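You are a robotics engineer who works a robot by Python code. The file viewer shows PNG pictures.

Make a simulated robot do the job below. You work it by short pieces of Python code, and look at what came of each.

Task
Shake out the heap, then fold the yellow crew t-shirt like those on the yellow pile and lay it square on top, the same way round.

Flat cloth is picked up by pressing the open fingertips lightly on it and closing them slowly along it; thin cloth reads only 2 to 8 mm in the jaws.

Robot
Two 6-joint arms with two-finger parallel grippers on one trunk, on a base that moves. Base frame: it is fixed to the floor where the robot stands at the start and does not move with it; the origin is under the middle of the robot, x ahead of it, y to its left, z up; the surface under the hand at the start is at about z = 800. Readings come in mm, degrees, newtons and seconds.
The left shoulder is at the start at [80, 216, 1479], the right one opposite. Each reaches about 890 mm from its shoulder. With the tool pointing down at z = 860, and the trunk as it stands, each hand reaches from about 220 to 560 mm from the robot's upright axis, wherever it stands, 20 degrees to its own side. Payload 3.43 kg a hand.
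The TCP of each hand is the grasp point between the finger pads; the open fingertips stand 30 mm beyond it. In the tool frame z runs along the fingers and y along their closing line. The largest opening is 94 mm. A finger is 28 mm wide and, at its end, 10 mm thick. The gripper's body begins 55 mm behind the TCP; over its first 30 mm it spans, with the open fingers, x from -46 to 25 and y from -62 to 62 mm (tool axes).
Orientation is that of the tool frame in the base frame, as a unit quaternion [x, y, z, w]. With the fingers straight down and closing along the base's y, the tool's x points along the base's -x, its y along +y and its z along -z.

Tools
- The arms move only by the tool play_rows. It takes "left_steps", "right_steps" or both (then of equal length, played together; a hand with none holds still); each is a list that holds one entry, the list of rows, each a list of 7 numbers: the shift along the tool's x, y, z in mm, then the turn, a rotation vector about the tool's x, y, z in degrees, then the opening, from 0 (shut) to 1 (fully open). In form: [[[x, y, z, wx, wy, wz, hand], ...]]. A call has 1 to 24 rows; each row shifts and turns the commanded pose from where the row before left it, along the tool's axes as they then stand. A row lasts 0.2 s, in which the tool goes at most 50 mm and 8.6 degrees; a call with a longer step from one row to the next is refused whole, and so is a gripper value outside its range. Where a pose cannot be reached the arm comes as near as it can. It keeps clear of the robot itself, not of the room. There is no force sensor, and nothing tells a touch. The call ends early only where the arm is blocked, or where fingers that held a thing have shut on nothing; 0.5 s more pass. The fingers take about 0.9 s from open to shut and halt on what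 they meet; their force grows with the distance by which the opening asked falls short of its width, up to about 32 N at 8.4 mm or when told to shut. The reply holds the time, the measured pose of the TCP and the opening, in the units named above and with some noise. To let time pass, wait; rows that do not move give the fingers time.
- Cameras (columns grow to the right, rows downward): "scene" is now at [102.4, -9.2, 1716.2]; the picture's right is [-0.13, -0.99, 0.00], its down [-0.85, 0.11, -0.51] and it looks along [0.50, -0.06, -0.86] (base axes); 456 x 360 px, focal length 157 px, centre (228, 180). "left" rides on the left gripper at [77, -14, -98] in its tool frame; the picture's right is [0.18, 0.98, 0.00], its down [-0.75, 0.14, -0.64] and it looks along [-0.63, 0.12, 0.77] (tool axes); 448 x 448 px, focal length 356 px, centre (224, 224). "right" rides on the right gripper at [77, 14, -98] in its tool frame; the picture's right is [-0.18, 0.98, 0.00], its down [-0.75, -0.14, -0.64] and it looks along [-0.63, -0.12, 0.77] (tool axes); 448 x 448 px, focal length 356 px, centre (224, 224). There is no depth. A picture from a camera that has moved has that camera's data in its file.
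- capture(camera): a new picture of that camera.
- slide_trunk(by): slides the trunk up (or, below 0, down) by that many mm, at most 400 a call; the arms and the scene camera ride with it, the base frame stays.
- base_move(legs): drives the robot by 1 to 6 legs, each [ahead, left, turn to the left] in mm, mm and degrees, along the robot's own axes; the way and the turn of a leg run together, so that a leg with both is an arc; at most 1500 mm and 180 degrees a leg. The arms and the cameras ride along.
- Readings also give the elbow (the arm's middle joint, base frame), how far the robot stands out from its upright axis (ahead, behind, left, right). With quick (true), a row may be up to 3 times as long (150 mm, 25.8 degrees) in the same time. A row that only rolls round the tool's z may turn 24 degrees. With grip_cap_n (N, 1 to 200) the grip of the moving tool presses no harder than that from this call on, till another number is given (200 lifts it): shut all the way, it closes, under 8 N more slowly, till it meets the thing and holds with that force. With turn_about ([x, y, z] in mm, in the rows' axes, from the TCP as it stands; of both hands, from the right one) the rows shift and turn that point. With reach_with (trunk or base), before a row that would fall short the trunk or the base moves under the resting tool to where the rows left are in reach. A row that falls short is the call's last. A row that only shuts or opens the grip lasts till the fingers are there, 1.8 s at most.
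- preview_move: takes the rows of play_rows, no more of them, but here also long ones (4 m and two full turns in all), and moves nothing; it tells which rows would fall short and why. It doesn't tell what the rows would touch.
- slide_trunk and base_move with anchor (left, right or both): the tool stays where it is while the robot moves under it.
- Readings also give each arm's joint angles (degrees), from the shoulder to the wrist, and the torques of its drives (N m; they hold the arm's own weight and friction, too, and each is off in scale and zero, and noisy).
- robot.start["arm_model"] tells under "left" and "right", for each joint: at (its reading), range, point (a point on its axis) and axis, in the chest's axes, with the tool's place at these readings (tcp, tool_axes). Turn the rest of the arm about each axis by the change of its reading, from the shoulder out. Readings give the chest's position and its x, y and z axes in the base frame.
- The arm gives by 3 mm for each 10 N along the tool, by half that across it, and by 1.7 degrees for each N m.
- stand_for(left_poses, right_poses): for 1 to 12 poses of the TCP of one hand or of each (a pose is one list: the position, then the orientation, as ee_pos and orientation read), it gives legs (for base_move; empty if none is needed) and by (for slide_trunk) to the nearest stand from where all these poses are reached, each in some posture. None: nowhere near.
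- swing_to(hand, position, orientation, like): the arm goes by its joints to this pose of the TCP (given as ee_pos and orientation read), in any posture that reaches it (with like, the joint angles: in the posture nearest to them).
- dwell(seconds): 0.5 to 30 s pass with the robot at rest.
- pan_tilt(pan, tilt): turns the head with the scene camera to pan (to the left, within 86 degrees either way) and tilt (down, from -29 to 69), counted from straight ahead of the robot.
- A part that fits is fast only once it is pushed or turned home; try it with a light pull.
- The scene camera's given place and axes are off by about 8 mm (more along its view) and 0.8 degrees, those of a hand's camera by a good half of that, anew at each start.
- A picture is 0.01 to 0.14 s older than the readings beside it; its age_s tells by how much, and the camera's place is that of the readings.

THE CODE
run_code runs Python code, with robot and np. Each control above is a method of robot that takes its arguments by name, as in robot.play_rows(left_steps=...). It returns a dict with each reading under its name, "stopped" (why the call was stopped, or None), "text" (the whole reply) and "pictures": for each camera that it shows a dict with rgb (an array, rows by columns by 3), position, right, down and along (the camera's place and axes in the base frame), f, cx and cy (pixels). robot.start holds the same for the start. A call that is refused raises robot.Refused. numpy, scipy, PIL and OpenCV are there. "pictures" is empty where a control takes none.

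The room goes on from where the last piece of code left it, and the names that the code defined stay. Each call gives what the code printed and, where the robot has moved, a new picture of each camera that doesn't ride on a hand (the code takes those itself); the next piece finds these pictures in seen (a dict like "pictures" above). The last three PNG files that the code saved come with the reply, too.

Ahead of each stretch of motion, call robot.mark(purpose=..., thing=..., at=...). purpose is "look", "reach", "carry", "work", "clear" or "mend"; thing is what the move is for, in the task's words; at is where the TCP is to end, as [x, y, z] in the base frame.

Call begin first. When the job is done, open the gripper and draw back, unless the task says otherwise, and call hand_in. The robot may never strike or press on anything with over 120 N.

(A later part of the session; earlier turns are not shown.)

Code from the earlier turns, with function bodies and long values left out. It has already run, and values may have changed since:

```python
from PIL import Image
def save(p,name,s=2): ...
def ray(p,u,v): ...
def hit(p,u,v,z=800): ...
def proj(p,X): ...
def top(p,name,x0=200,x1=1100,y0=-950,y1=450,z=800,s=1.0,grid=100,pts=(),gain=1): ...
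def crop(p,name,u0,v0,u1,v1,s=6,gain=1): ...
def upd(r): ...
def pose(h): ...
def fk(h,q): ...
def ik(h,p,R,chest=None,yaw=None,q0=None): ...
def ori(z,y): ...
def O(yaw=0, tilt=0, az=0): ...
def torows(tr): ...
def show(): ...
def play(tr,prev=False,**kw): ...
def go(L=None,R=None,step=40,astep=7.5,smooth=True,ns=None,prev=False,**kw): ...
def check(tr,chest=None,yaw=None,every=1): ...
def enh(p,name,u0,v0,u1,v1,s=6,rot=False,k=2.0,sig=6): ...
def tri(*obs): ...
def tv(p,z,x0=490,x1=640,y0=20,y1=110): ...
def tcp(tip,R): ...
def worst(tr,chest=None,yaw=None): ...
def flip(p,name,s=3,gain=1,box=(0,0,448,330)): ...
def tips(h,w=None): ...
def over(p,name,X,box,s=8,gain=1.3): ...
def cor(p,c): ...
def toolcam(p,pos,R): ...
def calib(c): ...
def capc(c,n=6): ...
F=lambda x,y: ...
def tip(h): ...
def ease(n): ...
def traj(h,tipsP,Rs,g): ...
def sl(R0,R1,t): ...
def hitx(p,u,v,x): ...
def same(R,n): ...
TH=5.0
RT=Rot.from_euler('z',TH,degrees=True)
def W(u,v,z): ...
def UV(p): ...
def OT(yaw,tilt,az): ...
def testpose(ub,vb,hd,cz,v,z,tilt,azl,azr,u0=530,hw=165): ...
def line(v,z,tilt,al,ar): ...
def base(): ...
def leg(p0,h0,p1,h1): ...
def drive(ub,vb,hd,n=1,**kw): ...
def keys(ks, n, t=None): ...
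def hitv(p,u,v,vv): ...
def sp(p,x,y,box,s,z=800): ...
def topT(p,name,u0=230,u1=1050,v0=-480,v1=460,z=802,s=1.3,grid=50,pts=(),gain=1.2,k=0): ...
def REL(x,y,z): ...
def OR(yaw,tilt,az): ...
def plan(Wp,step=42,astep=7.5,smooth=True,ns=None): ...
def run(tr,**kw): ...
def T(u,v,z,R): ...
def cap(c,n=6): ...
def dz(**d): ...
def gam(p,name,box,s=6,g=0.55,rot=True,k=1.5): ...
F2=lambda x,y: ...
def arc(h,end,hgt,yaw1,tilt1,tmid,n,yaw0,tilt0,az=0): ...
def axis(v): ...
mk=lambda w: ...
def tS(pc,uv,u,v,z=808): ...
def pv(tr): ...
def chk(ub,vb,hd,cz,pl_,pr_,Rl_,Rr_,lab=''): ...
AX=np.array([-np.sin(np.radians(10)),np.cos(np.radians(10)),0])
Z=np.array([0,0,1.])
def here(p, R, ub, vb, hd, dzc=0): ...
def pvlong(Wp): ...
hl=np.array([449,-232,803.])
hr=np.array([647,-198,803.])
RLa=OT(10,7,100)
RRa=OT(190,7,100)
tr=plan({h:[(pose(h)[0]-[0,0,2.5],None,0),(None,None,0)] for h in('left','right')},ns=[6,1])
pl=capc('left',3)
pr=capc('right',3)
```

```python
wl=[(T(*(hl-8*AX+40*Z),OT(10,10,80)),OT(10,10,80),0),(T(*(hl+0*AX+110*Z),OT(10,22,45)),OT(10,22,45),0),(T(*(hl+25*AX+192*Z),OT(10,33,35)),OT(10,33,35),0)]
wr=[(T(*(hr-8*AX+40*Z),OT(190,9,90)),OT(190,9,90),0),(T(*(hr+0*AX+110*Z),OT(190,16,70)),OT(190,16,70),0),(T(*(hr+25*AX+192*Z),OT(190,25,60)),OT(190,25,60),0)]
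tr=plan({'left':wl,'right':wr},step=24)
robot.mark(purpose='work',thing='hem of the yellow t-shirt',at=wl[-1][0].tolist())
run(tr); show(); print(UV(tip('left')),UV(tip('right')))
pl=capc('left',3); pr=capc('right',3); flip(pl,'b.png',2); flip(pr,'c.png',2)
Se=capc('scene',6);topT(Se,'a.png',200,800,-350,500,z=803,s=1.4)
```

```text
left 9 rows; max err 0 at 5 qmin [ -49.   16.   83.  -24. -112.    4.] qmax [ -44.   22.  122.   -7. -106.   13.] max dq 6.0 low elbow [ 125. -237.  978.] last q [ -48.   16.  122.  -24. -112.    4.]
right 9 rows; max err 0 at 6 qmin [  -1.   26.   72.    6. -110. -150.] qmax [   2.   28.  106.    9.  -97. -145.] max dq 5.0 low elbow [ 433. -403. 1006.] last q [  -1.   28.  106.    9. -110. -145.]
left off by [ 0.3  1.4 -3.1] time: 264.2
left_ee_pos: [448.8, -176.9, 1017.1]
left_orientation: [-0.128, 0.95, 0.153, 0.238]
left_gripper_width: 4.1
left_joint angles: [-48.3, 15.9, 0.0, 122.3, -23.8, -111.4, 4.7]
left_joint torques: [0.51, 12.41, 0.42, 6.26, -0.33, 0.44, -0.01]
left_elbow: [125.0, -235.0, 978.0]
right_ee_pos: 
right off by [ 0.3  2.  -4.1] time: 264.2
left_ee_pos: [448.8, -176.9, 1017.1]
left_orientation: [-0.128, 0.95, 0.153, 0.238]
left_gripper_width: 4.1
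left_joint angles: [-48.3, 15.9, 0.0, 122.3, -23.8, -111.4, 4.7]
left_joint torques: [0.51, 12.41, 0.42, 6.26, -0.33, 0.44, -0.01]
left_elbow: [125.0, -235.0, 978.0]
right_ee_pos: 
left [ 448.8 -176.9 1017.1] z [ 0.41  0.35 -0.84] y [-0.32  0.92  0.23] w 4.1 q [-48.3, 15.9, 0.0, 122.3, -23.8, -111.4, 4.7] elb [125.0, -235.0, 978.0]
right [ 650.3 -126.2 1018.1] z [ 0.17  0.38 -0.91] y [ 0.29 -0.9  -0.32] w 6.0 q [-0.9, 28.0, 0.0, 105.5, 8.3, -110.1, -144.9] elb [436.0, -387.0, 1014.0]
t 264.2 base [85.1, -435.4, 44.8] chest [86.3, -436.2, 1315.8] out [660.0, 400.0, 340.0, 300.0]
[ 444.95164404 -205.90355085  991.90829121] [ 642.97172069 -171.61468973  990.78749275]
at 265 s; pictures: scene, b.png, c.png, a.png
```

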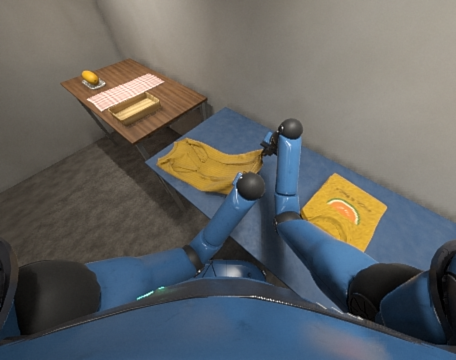

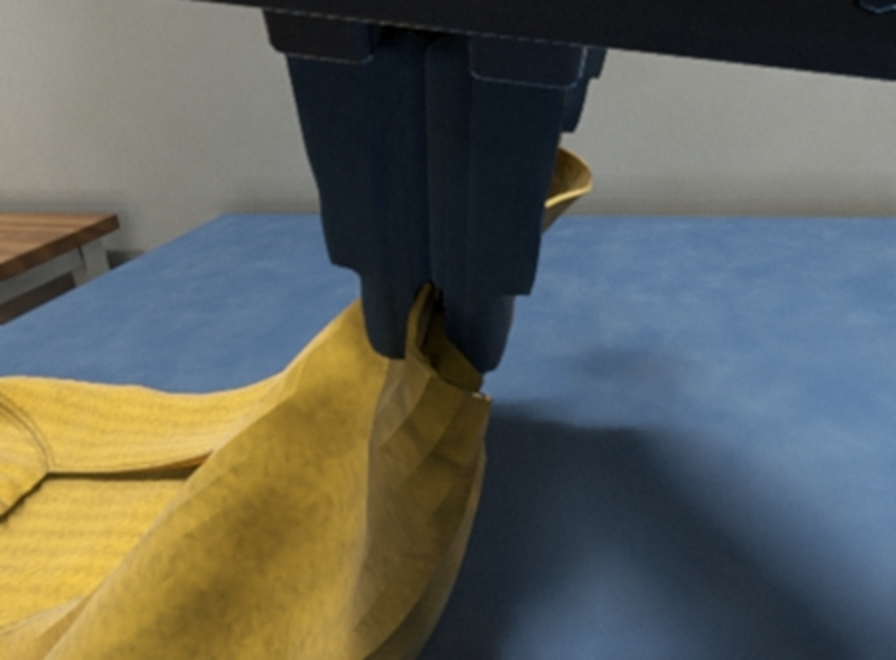

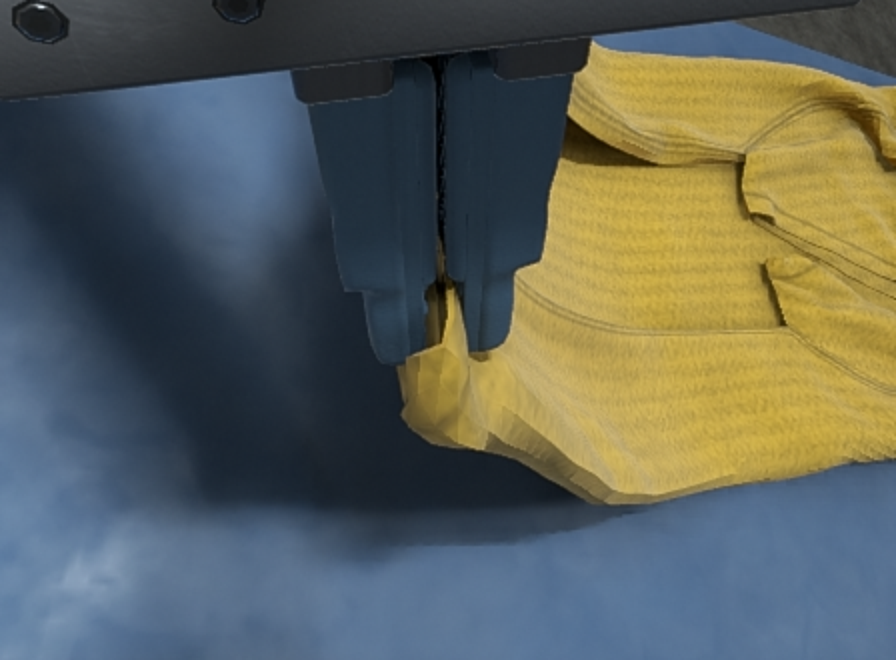

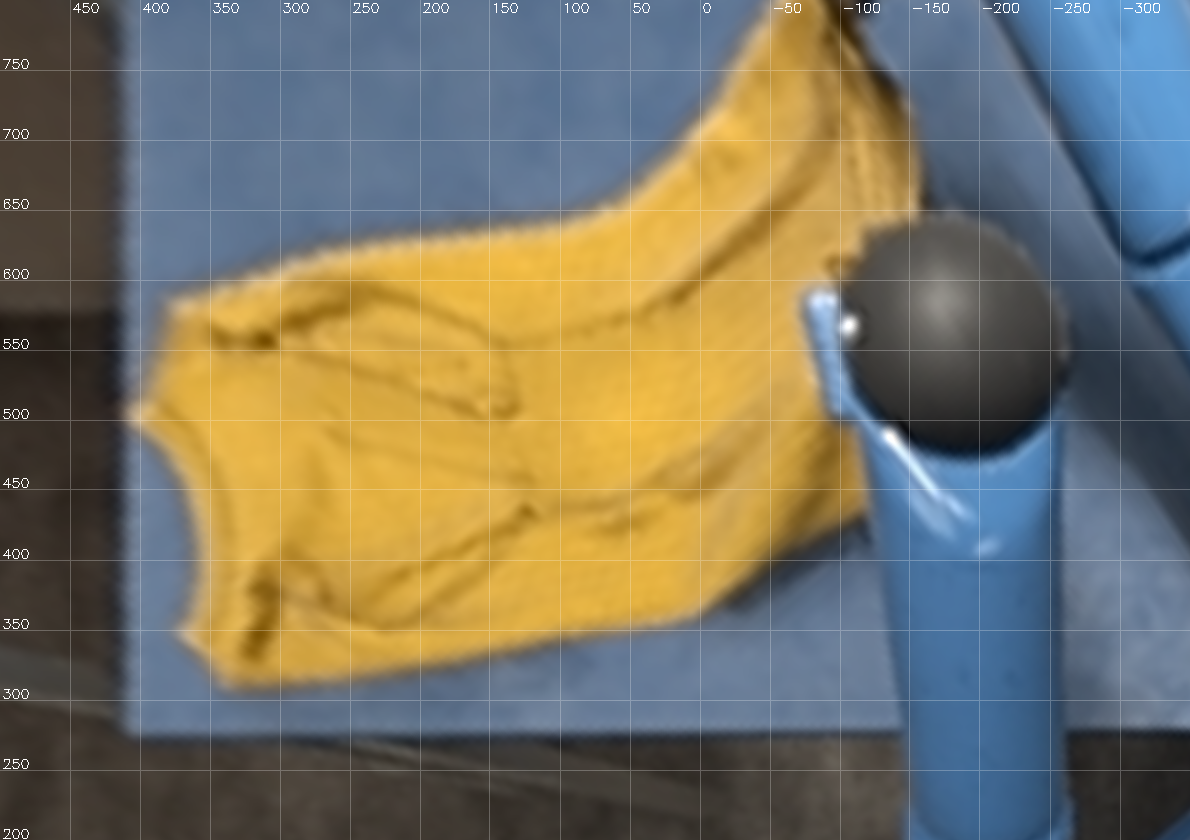

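```python
def drives(pts,**kw):
    p0,h0=base(); legs=[]
    for ub,vb,hd in pts:
        p1=W(ub,vb,0)[:2]; h1=hd+TH; legs.append(leg(p0,h0,p1,h1)); p0,h0=p1,h1
    r=upd(robot.base_move(legs=legs,**kw)); p,h=base(); print('legs',np.round(legs).tolist(),'stopped',r['stopped'],'-> uv',UV([*p,0])[:2].round(0),'hd',round(h-TH,1)); return r
b0=UV([*base()[0],0]); h0=base()[1]-TH
a=b0-45*AX; c=b0+345*AX
robot.mark(purpose='work',thing='hem of the yellow t-shirt',at=(pose('left')[0]+RT.apply(345*AX)).tolist())
drives([(a[0],a[1],h0),(c[0],c[1],h0)])
show(); print(UV(tip('left')),UV(tip('right')))
pl=capc('left',3); pr=capc('right',3); flip(pl,'b.png',2); flip(pr,'c.png',2)
Se=capc('scene',6);topT(Se,'a.png',200,800,-350,500,z=803,s=1.4)
```

```text
legs [[-22.0, -39.0, 0.0], [194.0, 338.0, 0.0]] stopped None -> uv [ -11. -106.] hd 39.6
left [ 361.1  151.6 1017.6] z [ 0.41  0.35 -0.84] y [-0.32  0.92  0.23] w 4.1 q [-48.4, 15.9, 0.0, 122.3, -23.8, -111.4, 4.7] elb [37.0, 96.0, 978.0]
right [ 562.5  201.9 1018.2] z [ 0.18  0.38 -0.91] y [ 0.29 -0.9  -0.32] w 6.0 q [-0.9, 27.7, 0.0, 105.8, 8.3, -109.7, -144.9] elb [347.0, -57.0, 1012.0]
t 267.8 base [-1.3, -107.0, 44.6] chest [-1.5, -107.9, 1315.9] out [650.0, 380.0, 350.0, 370.0]
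[386.20926636 129.04456213 992.42524789] [584.32457189 163.00980653 990.98667953]
at 268 s; pictures: scene, b.png, c.png, a.png
```

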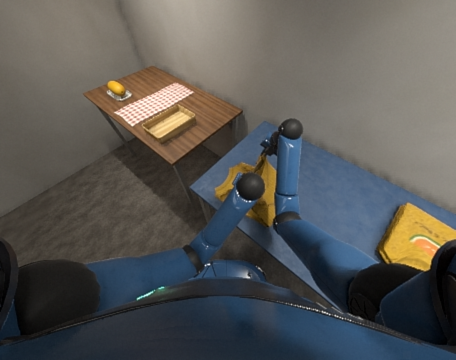

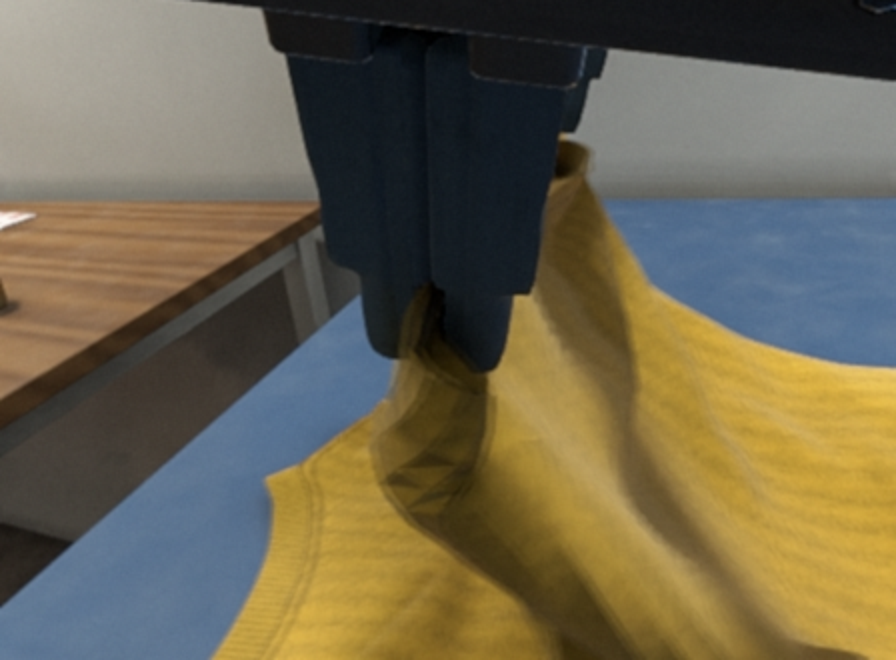

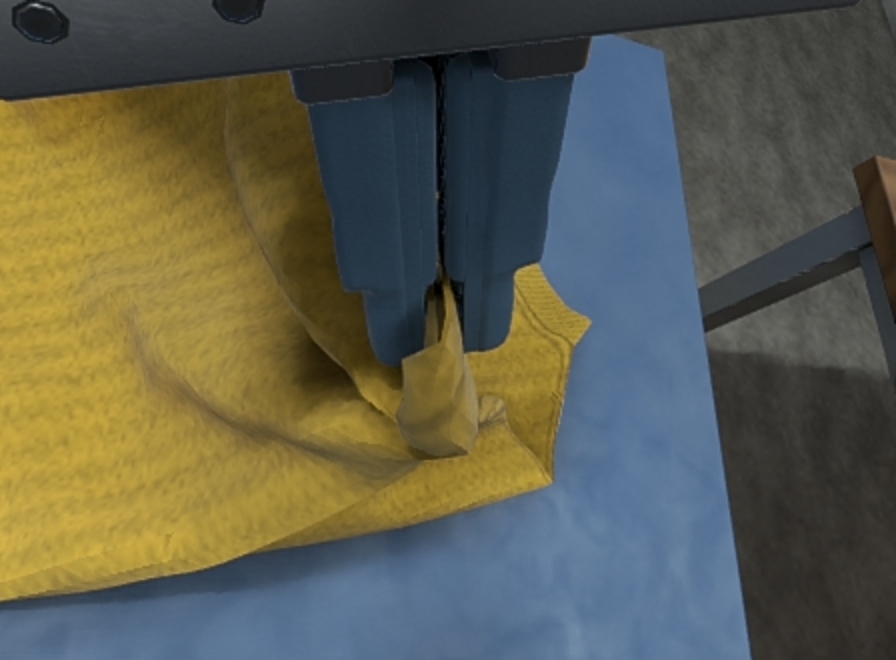

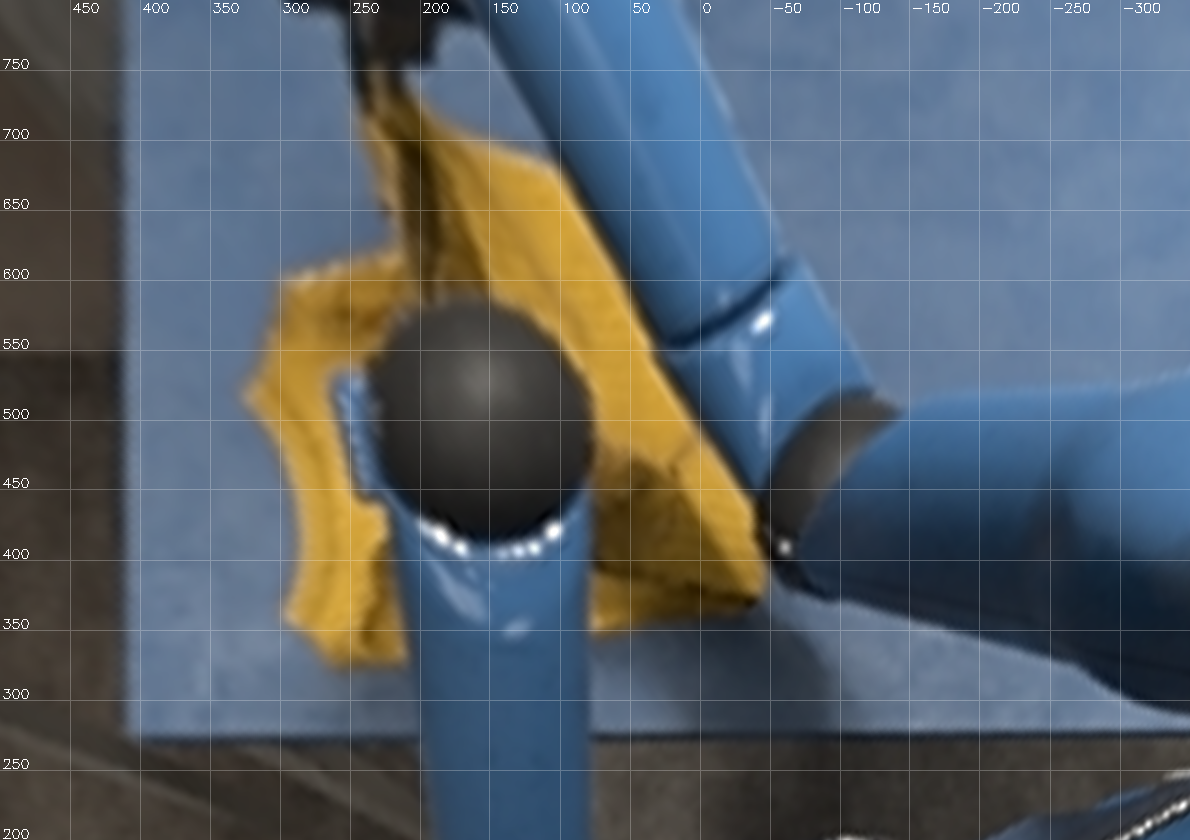

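```python
topT(pr,'b.png',300,750,-120,430,z=803,s=2,gain=1)
flip(pr,'c.png',2,box=(0,0,448,448))
for nm,xy in dict(tip=(590,322),corner=(553,484),mid=(565,400),e1=(400,528),e2=(270,550)).items():
    print(nm,UV(hit(pr,448-xy[0]/2,330-xy[1]/2,803)).round(0))
print(UV(hit(pl,448-266/2,330-478/2,803)).round(0))
enh(Se,'a.png',200,140,300,240,s=9)
```

```text
tip [505. 325. 803.]
corner [592. 299. 803.]
mid [550. 307. 803.]
e1 [617. 222. 803.]
e2 [628. 167. 803.]
[531. 331. 803.]
at 268 s; pictures: b.png, c.png, a.png
```

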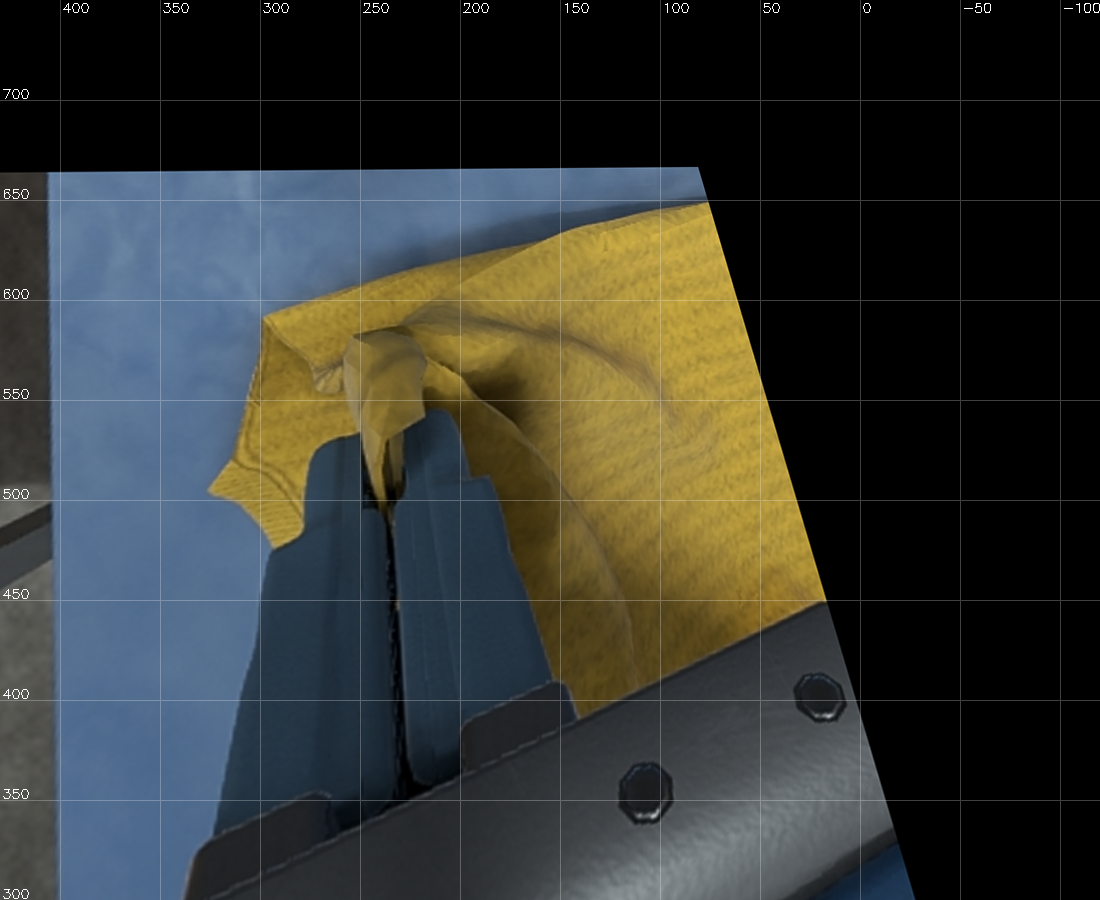

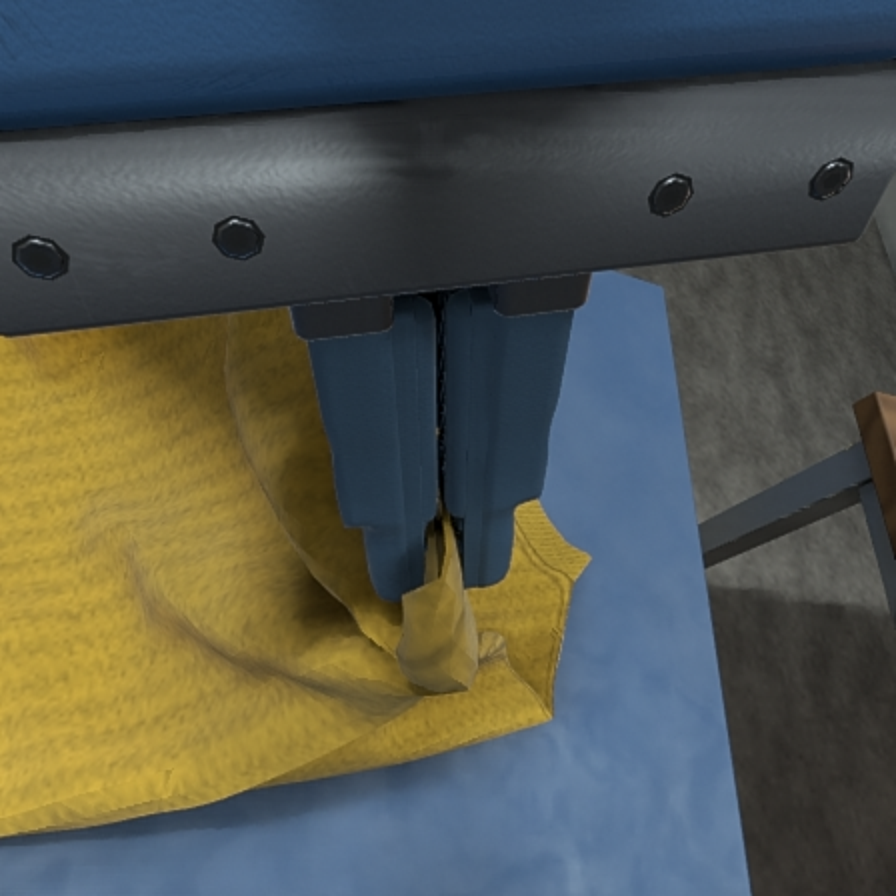

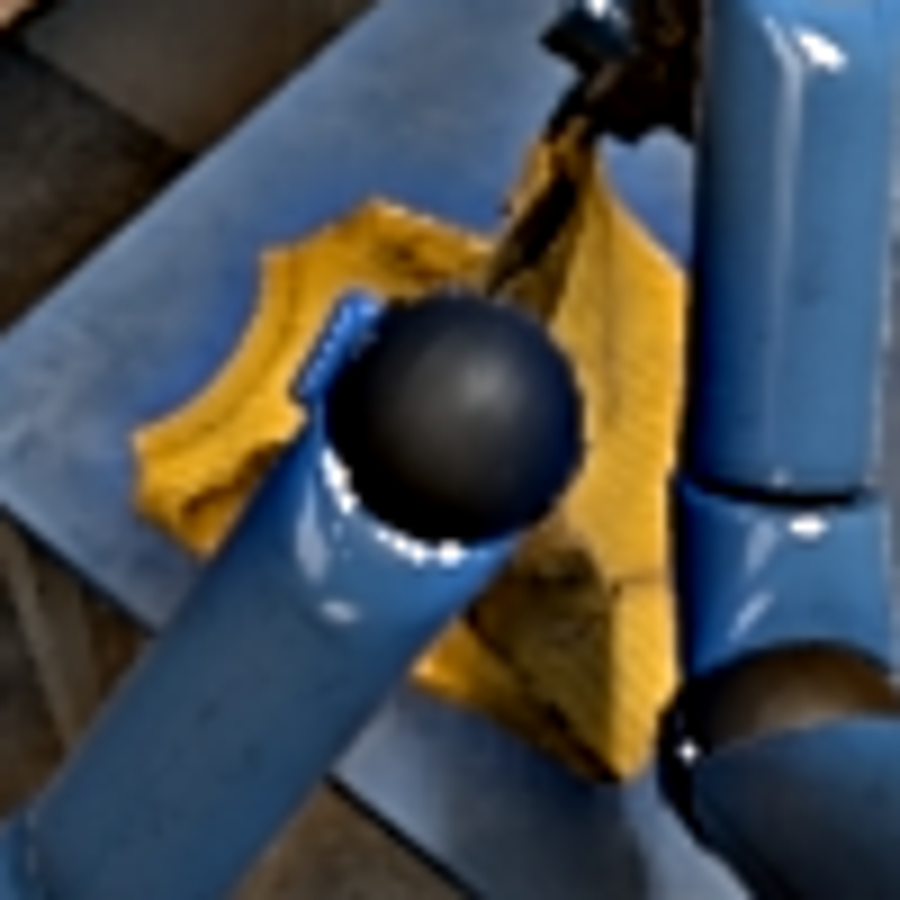

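```python
l0=UV(tip('left')); r0=UV(tip('right'))
def at(p,s,z,lat=0): q=p+s*AX+lat*np.array([AX[1],-AX[0],0]); q[2]=z; return q
RLd=OT(10,5,-80); RRd=OT(190,6,-60)
wl=[(T(*at(l0,38,930),OT(10,20,30)),OT(10,20,30),0),(T(*at(l0,76,868),OT(10,8,0)),OT(10,8,0),0),(T(*at(l0,106,822,-2),RLd),RLd,0)]
wr=[(T(*at(r0,38,930),OT(190,16,50)),OT(190,16,50),0),(T(*at(r0,76,868),OT(190,7,10)),OT(190,7,10),0),(T(*at(r0,106,822,0),RRd),RRd,0)]
tr=plan({'left':wl,'right':wr},step=22)
robot.mark(purpose='work',thing='hem of the yellow t-shirt',at=wl[-1][0].tolist())
run(tr); show(); print(UV(tip('left')),UV(tip('right')))
pl=capc('left',3); pr=capc('right',3); flip(pl,'b.png',2); flip(pr,'c.png',2)
Se=capc('scene',6);topT(Se,'a.png',200,800,-350,500,z=806,s=1.4)
```

```text
left 10 rows; max err 0 at 1 qmin [ -48.   15.   89.  -24. -112.   -6.] qmax [ -22.   20.  122.    5. -109.    5.] max dq 5.0 low elbow [ 33. 115. 976.] last q [ -22.   20.   89.    5. -109.   -6.]
right 10 rows; max err 0 at 5 qmin [ -15.   28.   24.   -5. -109. -145.] qmax [  -1.   56.  105.    8.  -83. -135.] max dq 21.0 low elbow [ 347.  -60. 1013.] last q [ -15.   56.   24.   -5.  -83. -135.]
left [343.8 269.2 851.4] z [ 0.02 -0.09 -1.  ] y [-0.26  0.96 -0.09] w 4.1 q [-22.2, 20.4, 0.0, 88.2, 5.5, -109.3, -5.8] elb [51.0, 166.0, 989.0]
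right [539.1 319.7 851.6] z [ 0.06 -0.09 -0.99] y [ 0.26 -0.96  0.1 ] w 6.0 q [-14.3, 54.7, 0.0, 27.2, -5.4, -84.5, -135.3] elb [369.0, 71.0, 1137.0]
t 271.5 base [-1.4, -106.6, 44.6] chest [-2.1, -105.1, 1315.9] out [770.0, 380.0, 350.0, 370.0]
[366.37303363 235.52923009 821.52308481] [566.41119061 268.80503642 821.75871492]
at 272 s; pictures: scene, b.png, c.png, a.png
```

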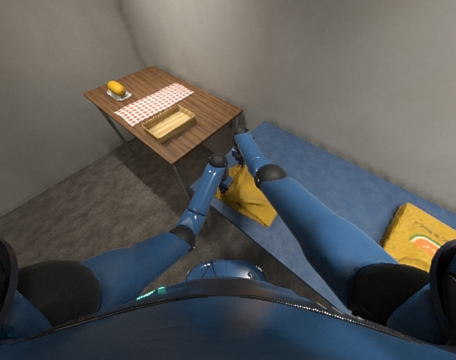

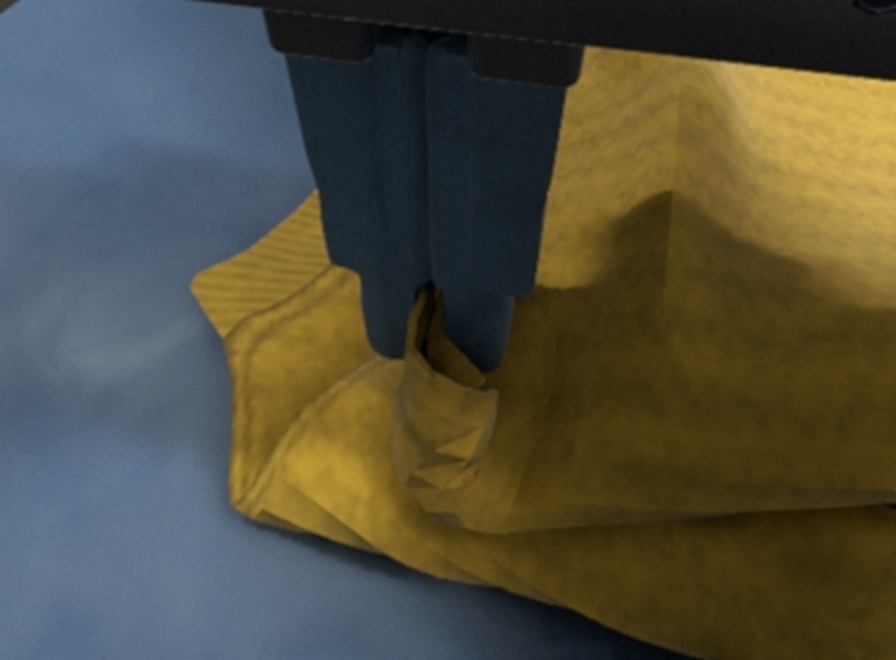

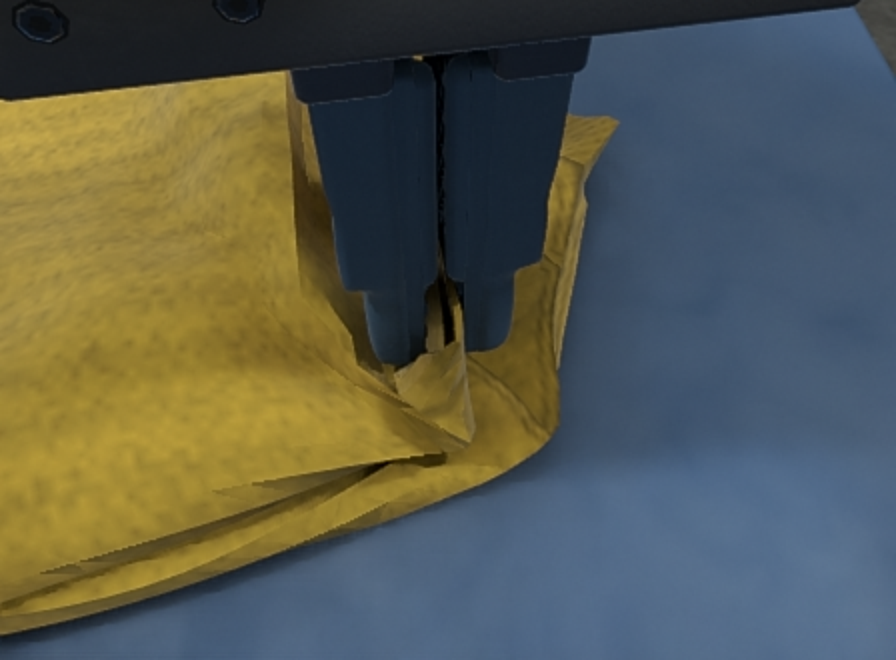

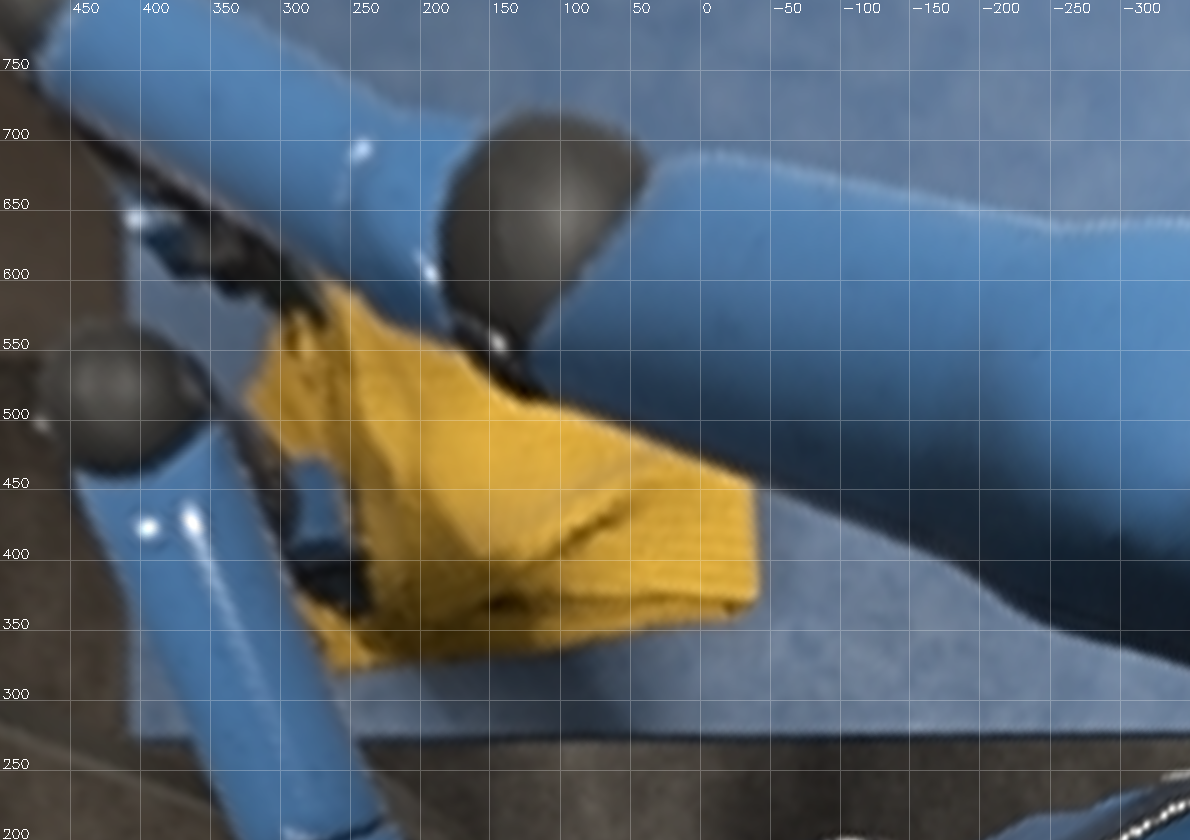

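```python
robot.mark(purpose='reach',thing='shoulders and hem of the folded yellow t-shirt',at=(pose('left')[0]+RT.apply(28*AX)).tolist())
drives([(30,-45,40)],anchor='both')
l1=UV(tip('left')); r1=UV(tip('right')); print(l1,r1)
RLd=OT(10,7,-80); RRd=OT(190,7,-80)
wl=[(T(*at(l1,12,823),RLd),RLd,.3),(T(*at(l1,28,828,-12),RLd),RLd,.66)]
wr=[(T(*at(r1,12,823),RRd),RRd,.3),(T(*at(r1,23,828,0),RRd),RRd,.6)]
tr=plan({'left':wl,'right':wr},ns=[3,3])
run(tr); show(); print(UV(tip('left')),UV(tip('right')))
pl=capc('left',3); pr=capc('right',3); flip(pl,'b.png',2); flip(pr,'c.png',2)
Se=capc('scene',6);topT(Se,'a.png',200,800,-350,500,z=806,s=1.4)
```

```text
legs [[70.0, 21.0, 0.0]] stopped None -> uv [ 32. -43.] hd 40.2
[367.25582046 233.67053425 821.81322625] [566.83591229 266.97742175 821.14797917]
left 6 rows; max err 0 at 2 qmin [ -29.   11.  100.    5. -114.   -3.] qmax [ -24.   12.  103.    8. -112.    1.] max dq 1.0 low elbow [ 34. 206. 967.] last q [ -24.   11.  103.    8. -114.   -3.]
right 6 rows; max err 0 at 1 qmin [ -15.   34.   58.   -5. -102. -137.] qmax [ -14.   39.   67.   -5. -102. -136.] max dq 2.0 low elbow [ 362.   62. 1035.] last q [ -15.   39.   58.   -5. -102. -136.]
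left [325.5 292.4 857.7] z [ 0.04 -0.12 -0.99] y [-0.26  0.96 -0.12] w 62.2 q [-23.9, 10.8, 0.0, 103.0, 7.8, -114.2, -3.1] elb [33.9, 206.0, 967.0]
right [535.1 341.8 857.9] z [ 0.03 -0.12 -0.99] y [ 0.26 -0.96  0.12] w 55.9 q [-15.1, 39.3, 0.0, 57.8, -5.1, -102.2, -135.5] elb [370.0, 88.0, 1059.0]
t 275.7 base [36.1, -39.8, 45.2] chest [33.2, -40.7, 1315.8] out [720.0, 410.0, 330.0, 380.0]
[350.50181976 259.29596137 827.92907193] [563.43033752 290.23217737 828.12602596]
at 276 s; pictures: scene, b.png, c.png, a.png
```

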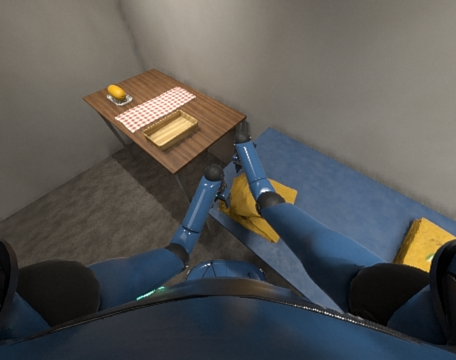

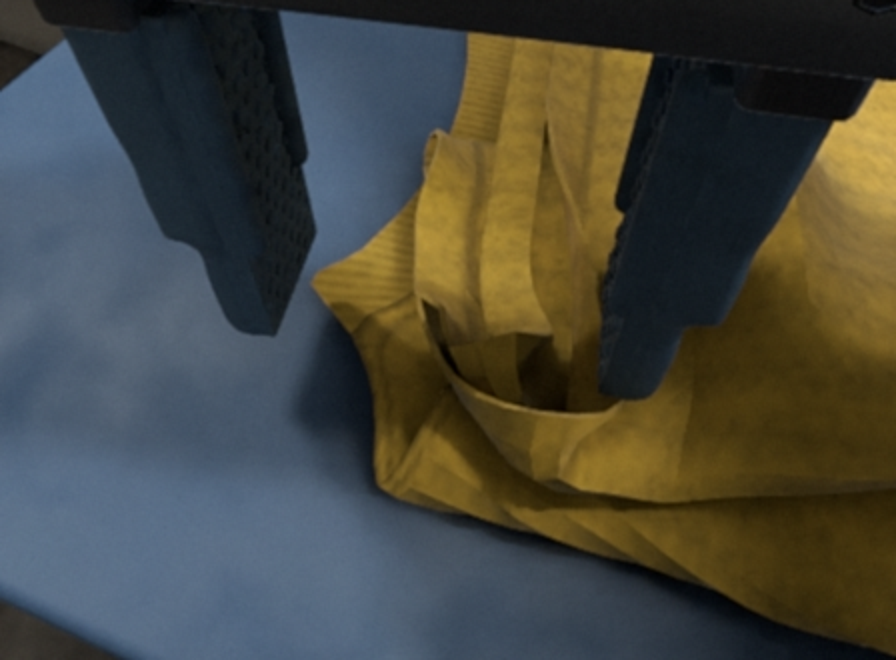

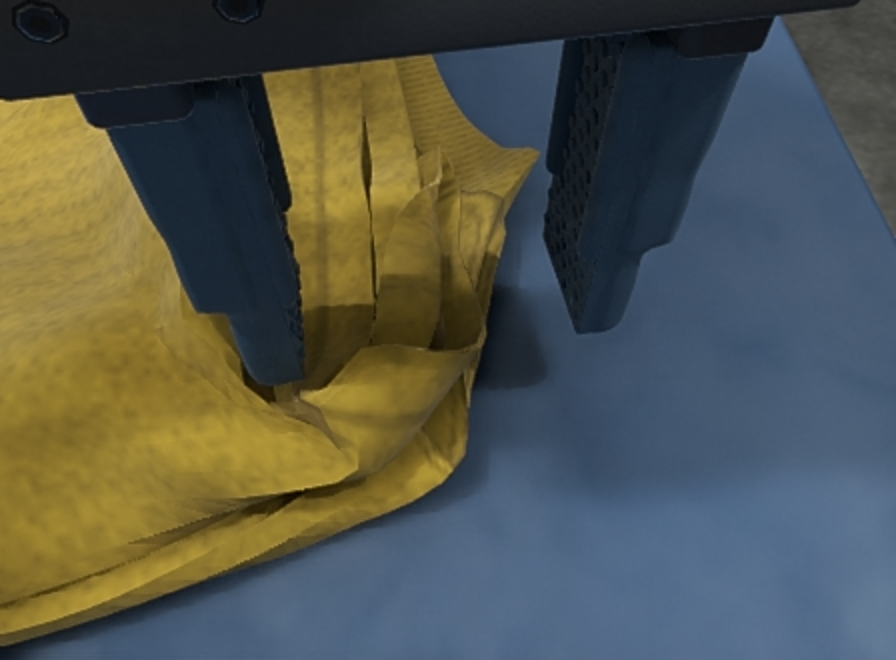

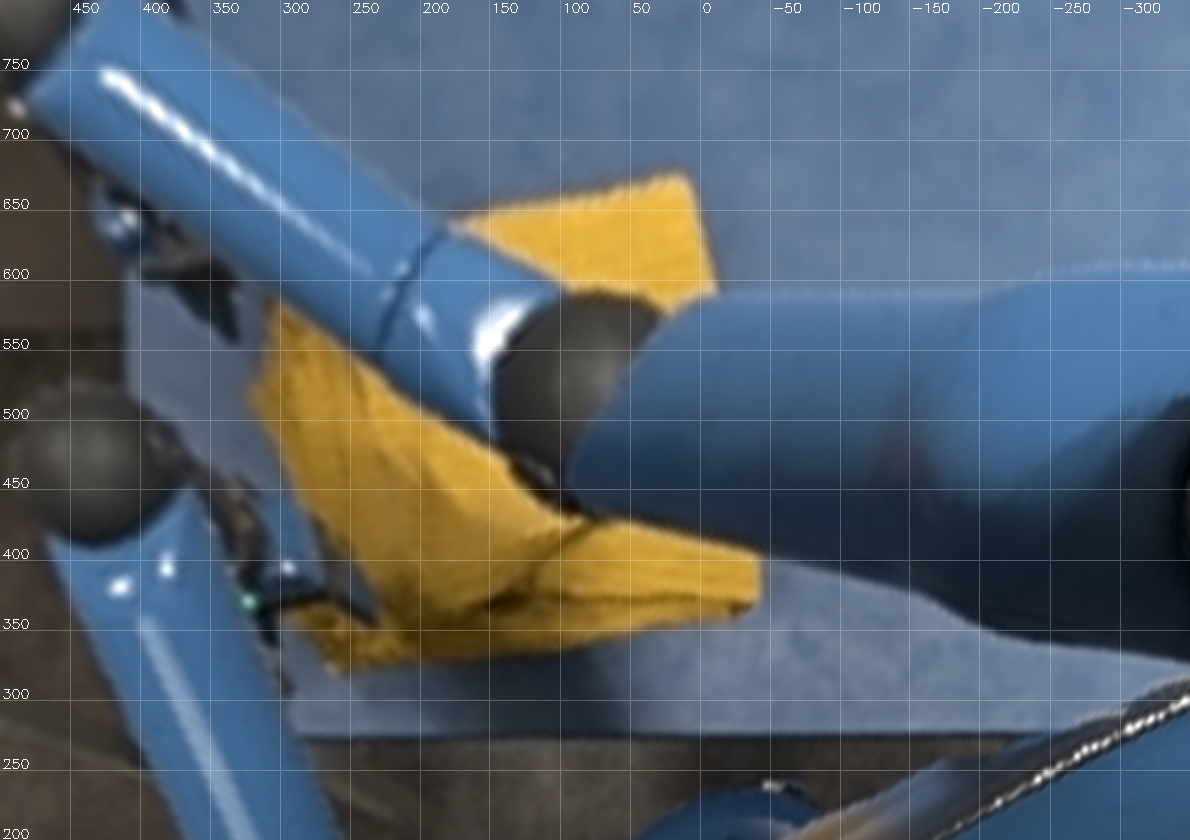

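```python
from PIL import ImageDraw
def foot(p,name,c,w,R,zs=(800,812),s=2.5):
    im=Image.fromarray(np.clip(p['rgb'].astype(float)*1.2,0,255).astype(np.uint8)).crop((0,0,448,330)); im=im.resize((int(448*s),int(330*s)),Image.BICUBIC).rotate(180); d=ImageDraw.Draw(im)
    LAT=np.array([AX[1],-AX[0],0])
    for sg,z,col in((1,zs[0],'red'),(-1,zs[1],'cyan')):
        q=[]
        for a,b in((0,-14),(0,14),(8,14),(8,-14),(0,-14)):
            X=np.array([c[0],c[1],z])+sg*(w/2+a)*AX+b*LAT; u,v=proj(p,W(*X)); q.append(((448-u)*s,(330-v)*s))
        d.line(q,fill=col,width=2)
    im.save(name)
l2=UV(tip('left')); r2=UV(tip('right'))
foot(pl,'b.png',at(l2,-2,0,0),68,RLd); foot(pr,'c.png',at(r2,-5,0,0),56,RRd)
print(at(l2,-2,0,0),at(r2,-5,0,0))
```

```text
[350.84911612 257.32634586   0.        ] [564.29857841 285.3081386    0.        ]
at 276 s; pictures: b.png, c.png
```

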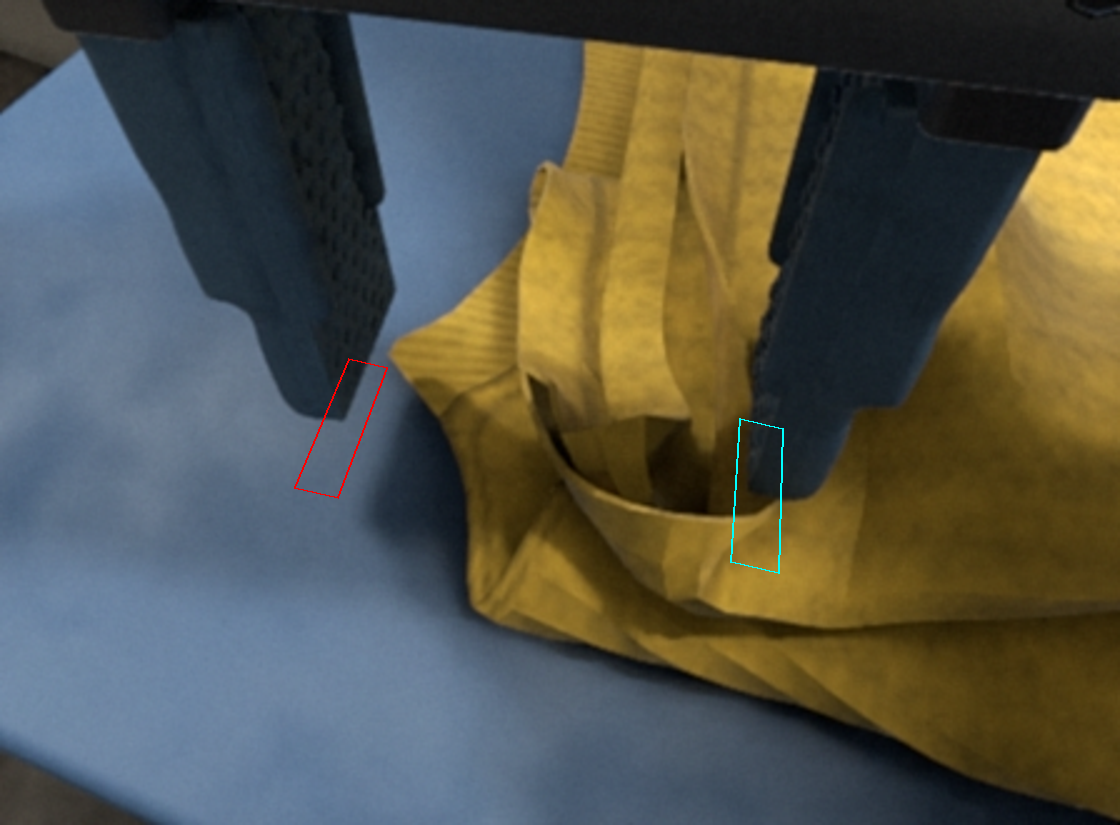

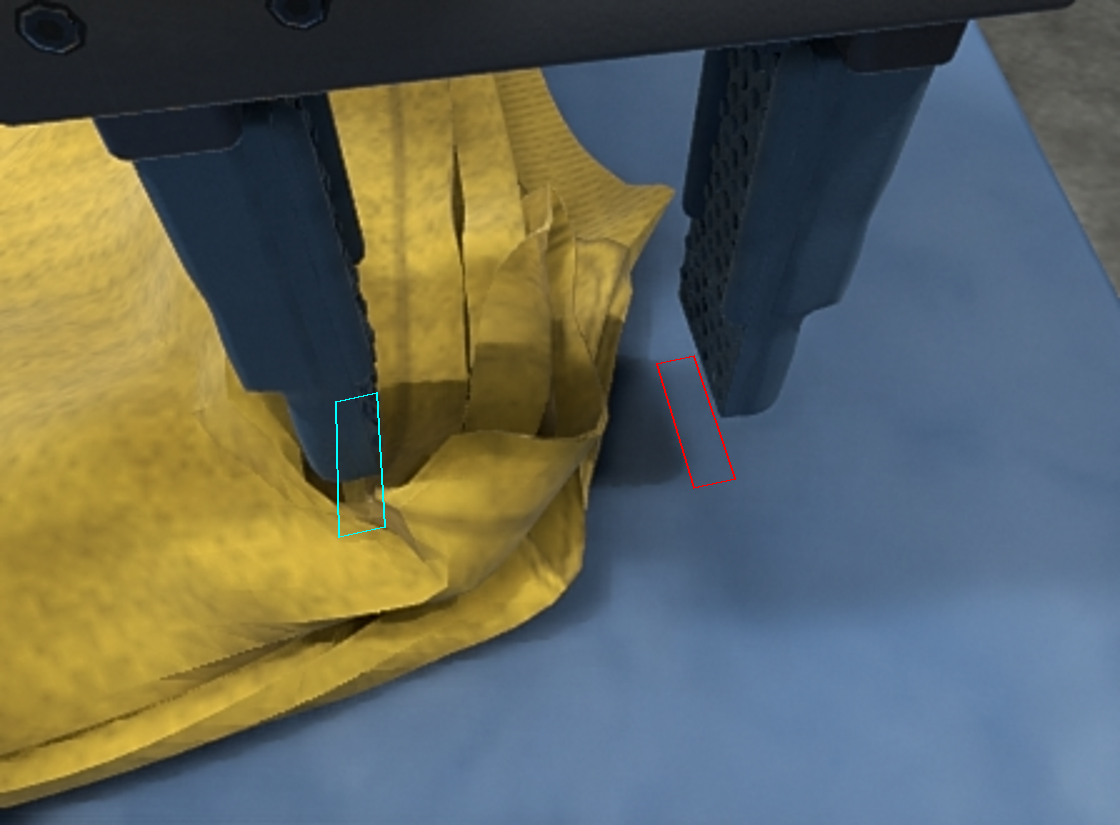

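```python
RLp=OT(10,9,-80); RRp=OT(190,12,-80)
cl=at(l2,-6,805.8,-2); cr=at(r2,-8,805.5,0)
robot.mark(purpose='reach',thing='shoulders and hem of the folded yellow t-shirt',at=T(*cl,RLp).tolist())
tr=plan({'left':[(T(*at(l2,-6,824,-2),RLd),RLd,.81),(T(*cl,RLp),RLp,.81)],'right':[(T(*at(r2,-8,824),RRp),RRp,.56),(T(*cr,RRp),RRp,.56)]},ns=[2,3])
run(tr); show(); print(UV(tip('left')),UV(tip('right')))
pl=capc('left',3); pr=capc('right',3); flip(pl,'b.png',2.5,1.2); flip(pr,'c.png',2.5,1.2)
```

```text
left 5 rows; max err 0 at 1 qmin [ -25.   10.  100.    8. -114.   -3.] qmax [ -24.   11.  103.   10. -111.   -2.] max dq 1.0 low elbow [ 27. 204. 965.] last q [ -24.   10.  100.   10. -111.   -3.]
right 5 rows; max err 0 at 2 qmin [ -16.   39.   49.   -8. -103. -135.] qmax [ -15.   42.   58.   -5.  -99. -135.] max dq 3.0 low elbow [ 370.   88. 1059.] last q [ -16.   42.   49.   -8.  -99. -135.]
left [325.4 286.6 837.1] z [ 0.04 -0.15 -0.99] y [-0.26  0.95 -0.15] w 76.3 q [-23.9, 9.9, 0.0, 100.2, 9.3, -110.8, -3.1] elb [28.0, 204.0, 966.0]
right [536.3 336.2 836.9] z [ 0.06 -0.2  -0.98] y [ 0.25 -0.95  0.21] w 52.9 q [-16.0, 41.5, 0.0, 49.4, -8.5, -99.3, -134.5] elb [372.0, 99.0, 1069.0]
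t 277.1 base [36.1, -39.8, 45.2] chest [32.5, -41.5, 1316.1] out [720.0, 410.0, 330.0, 380.0]
[349.93282697 252.69367975 807.44324394] [564.77819601 282.07831049 807.55209432]
at 277 s; pictures: scene, b.png, c.png
```

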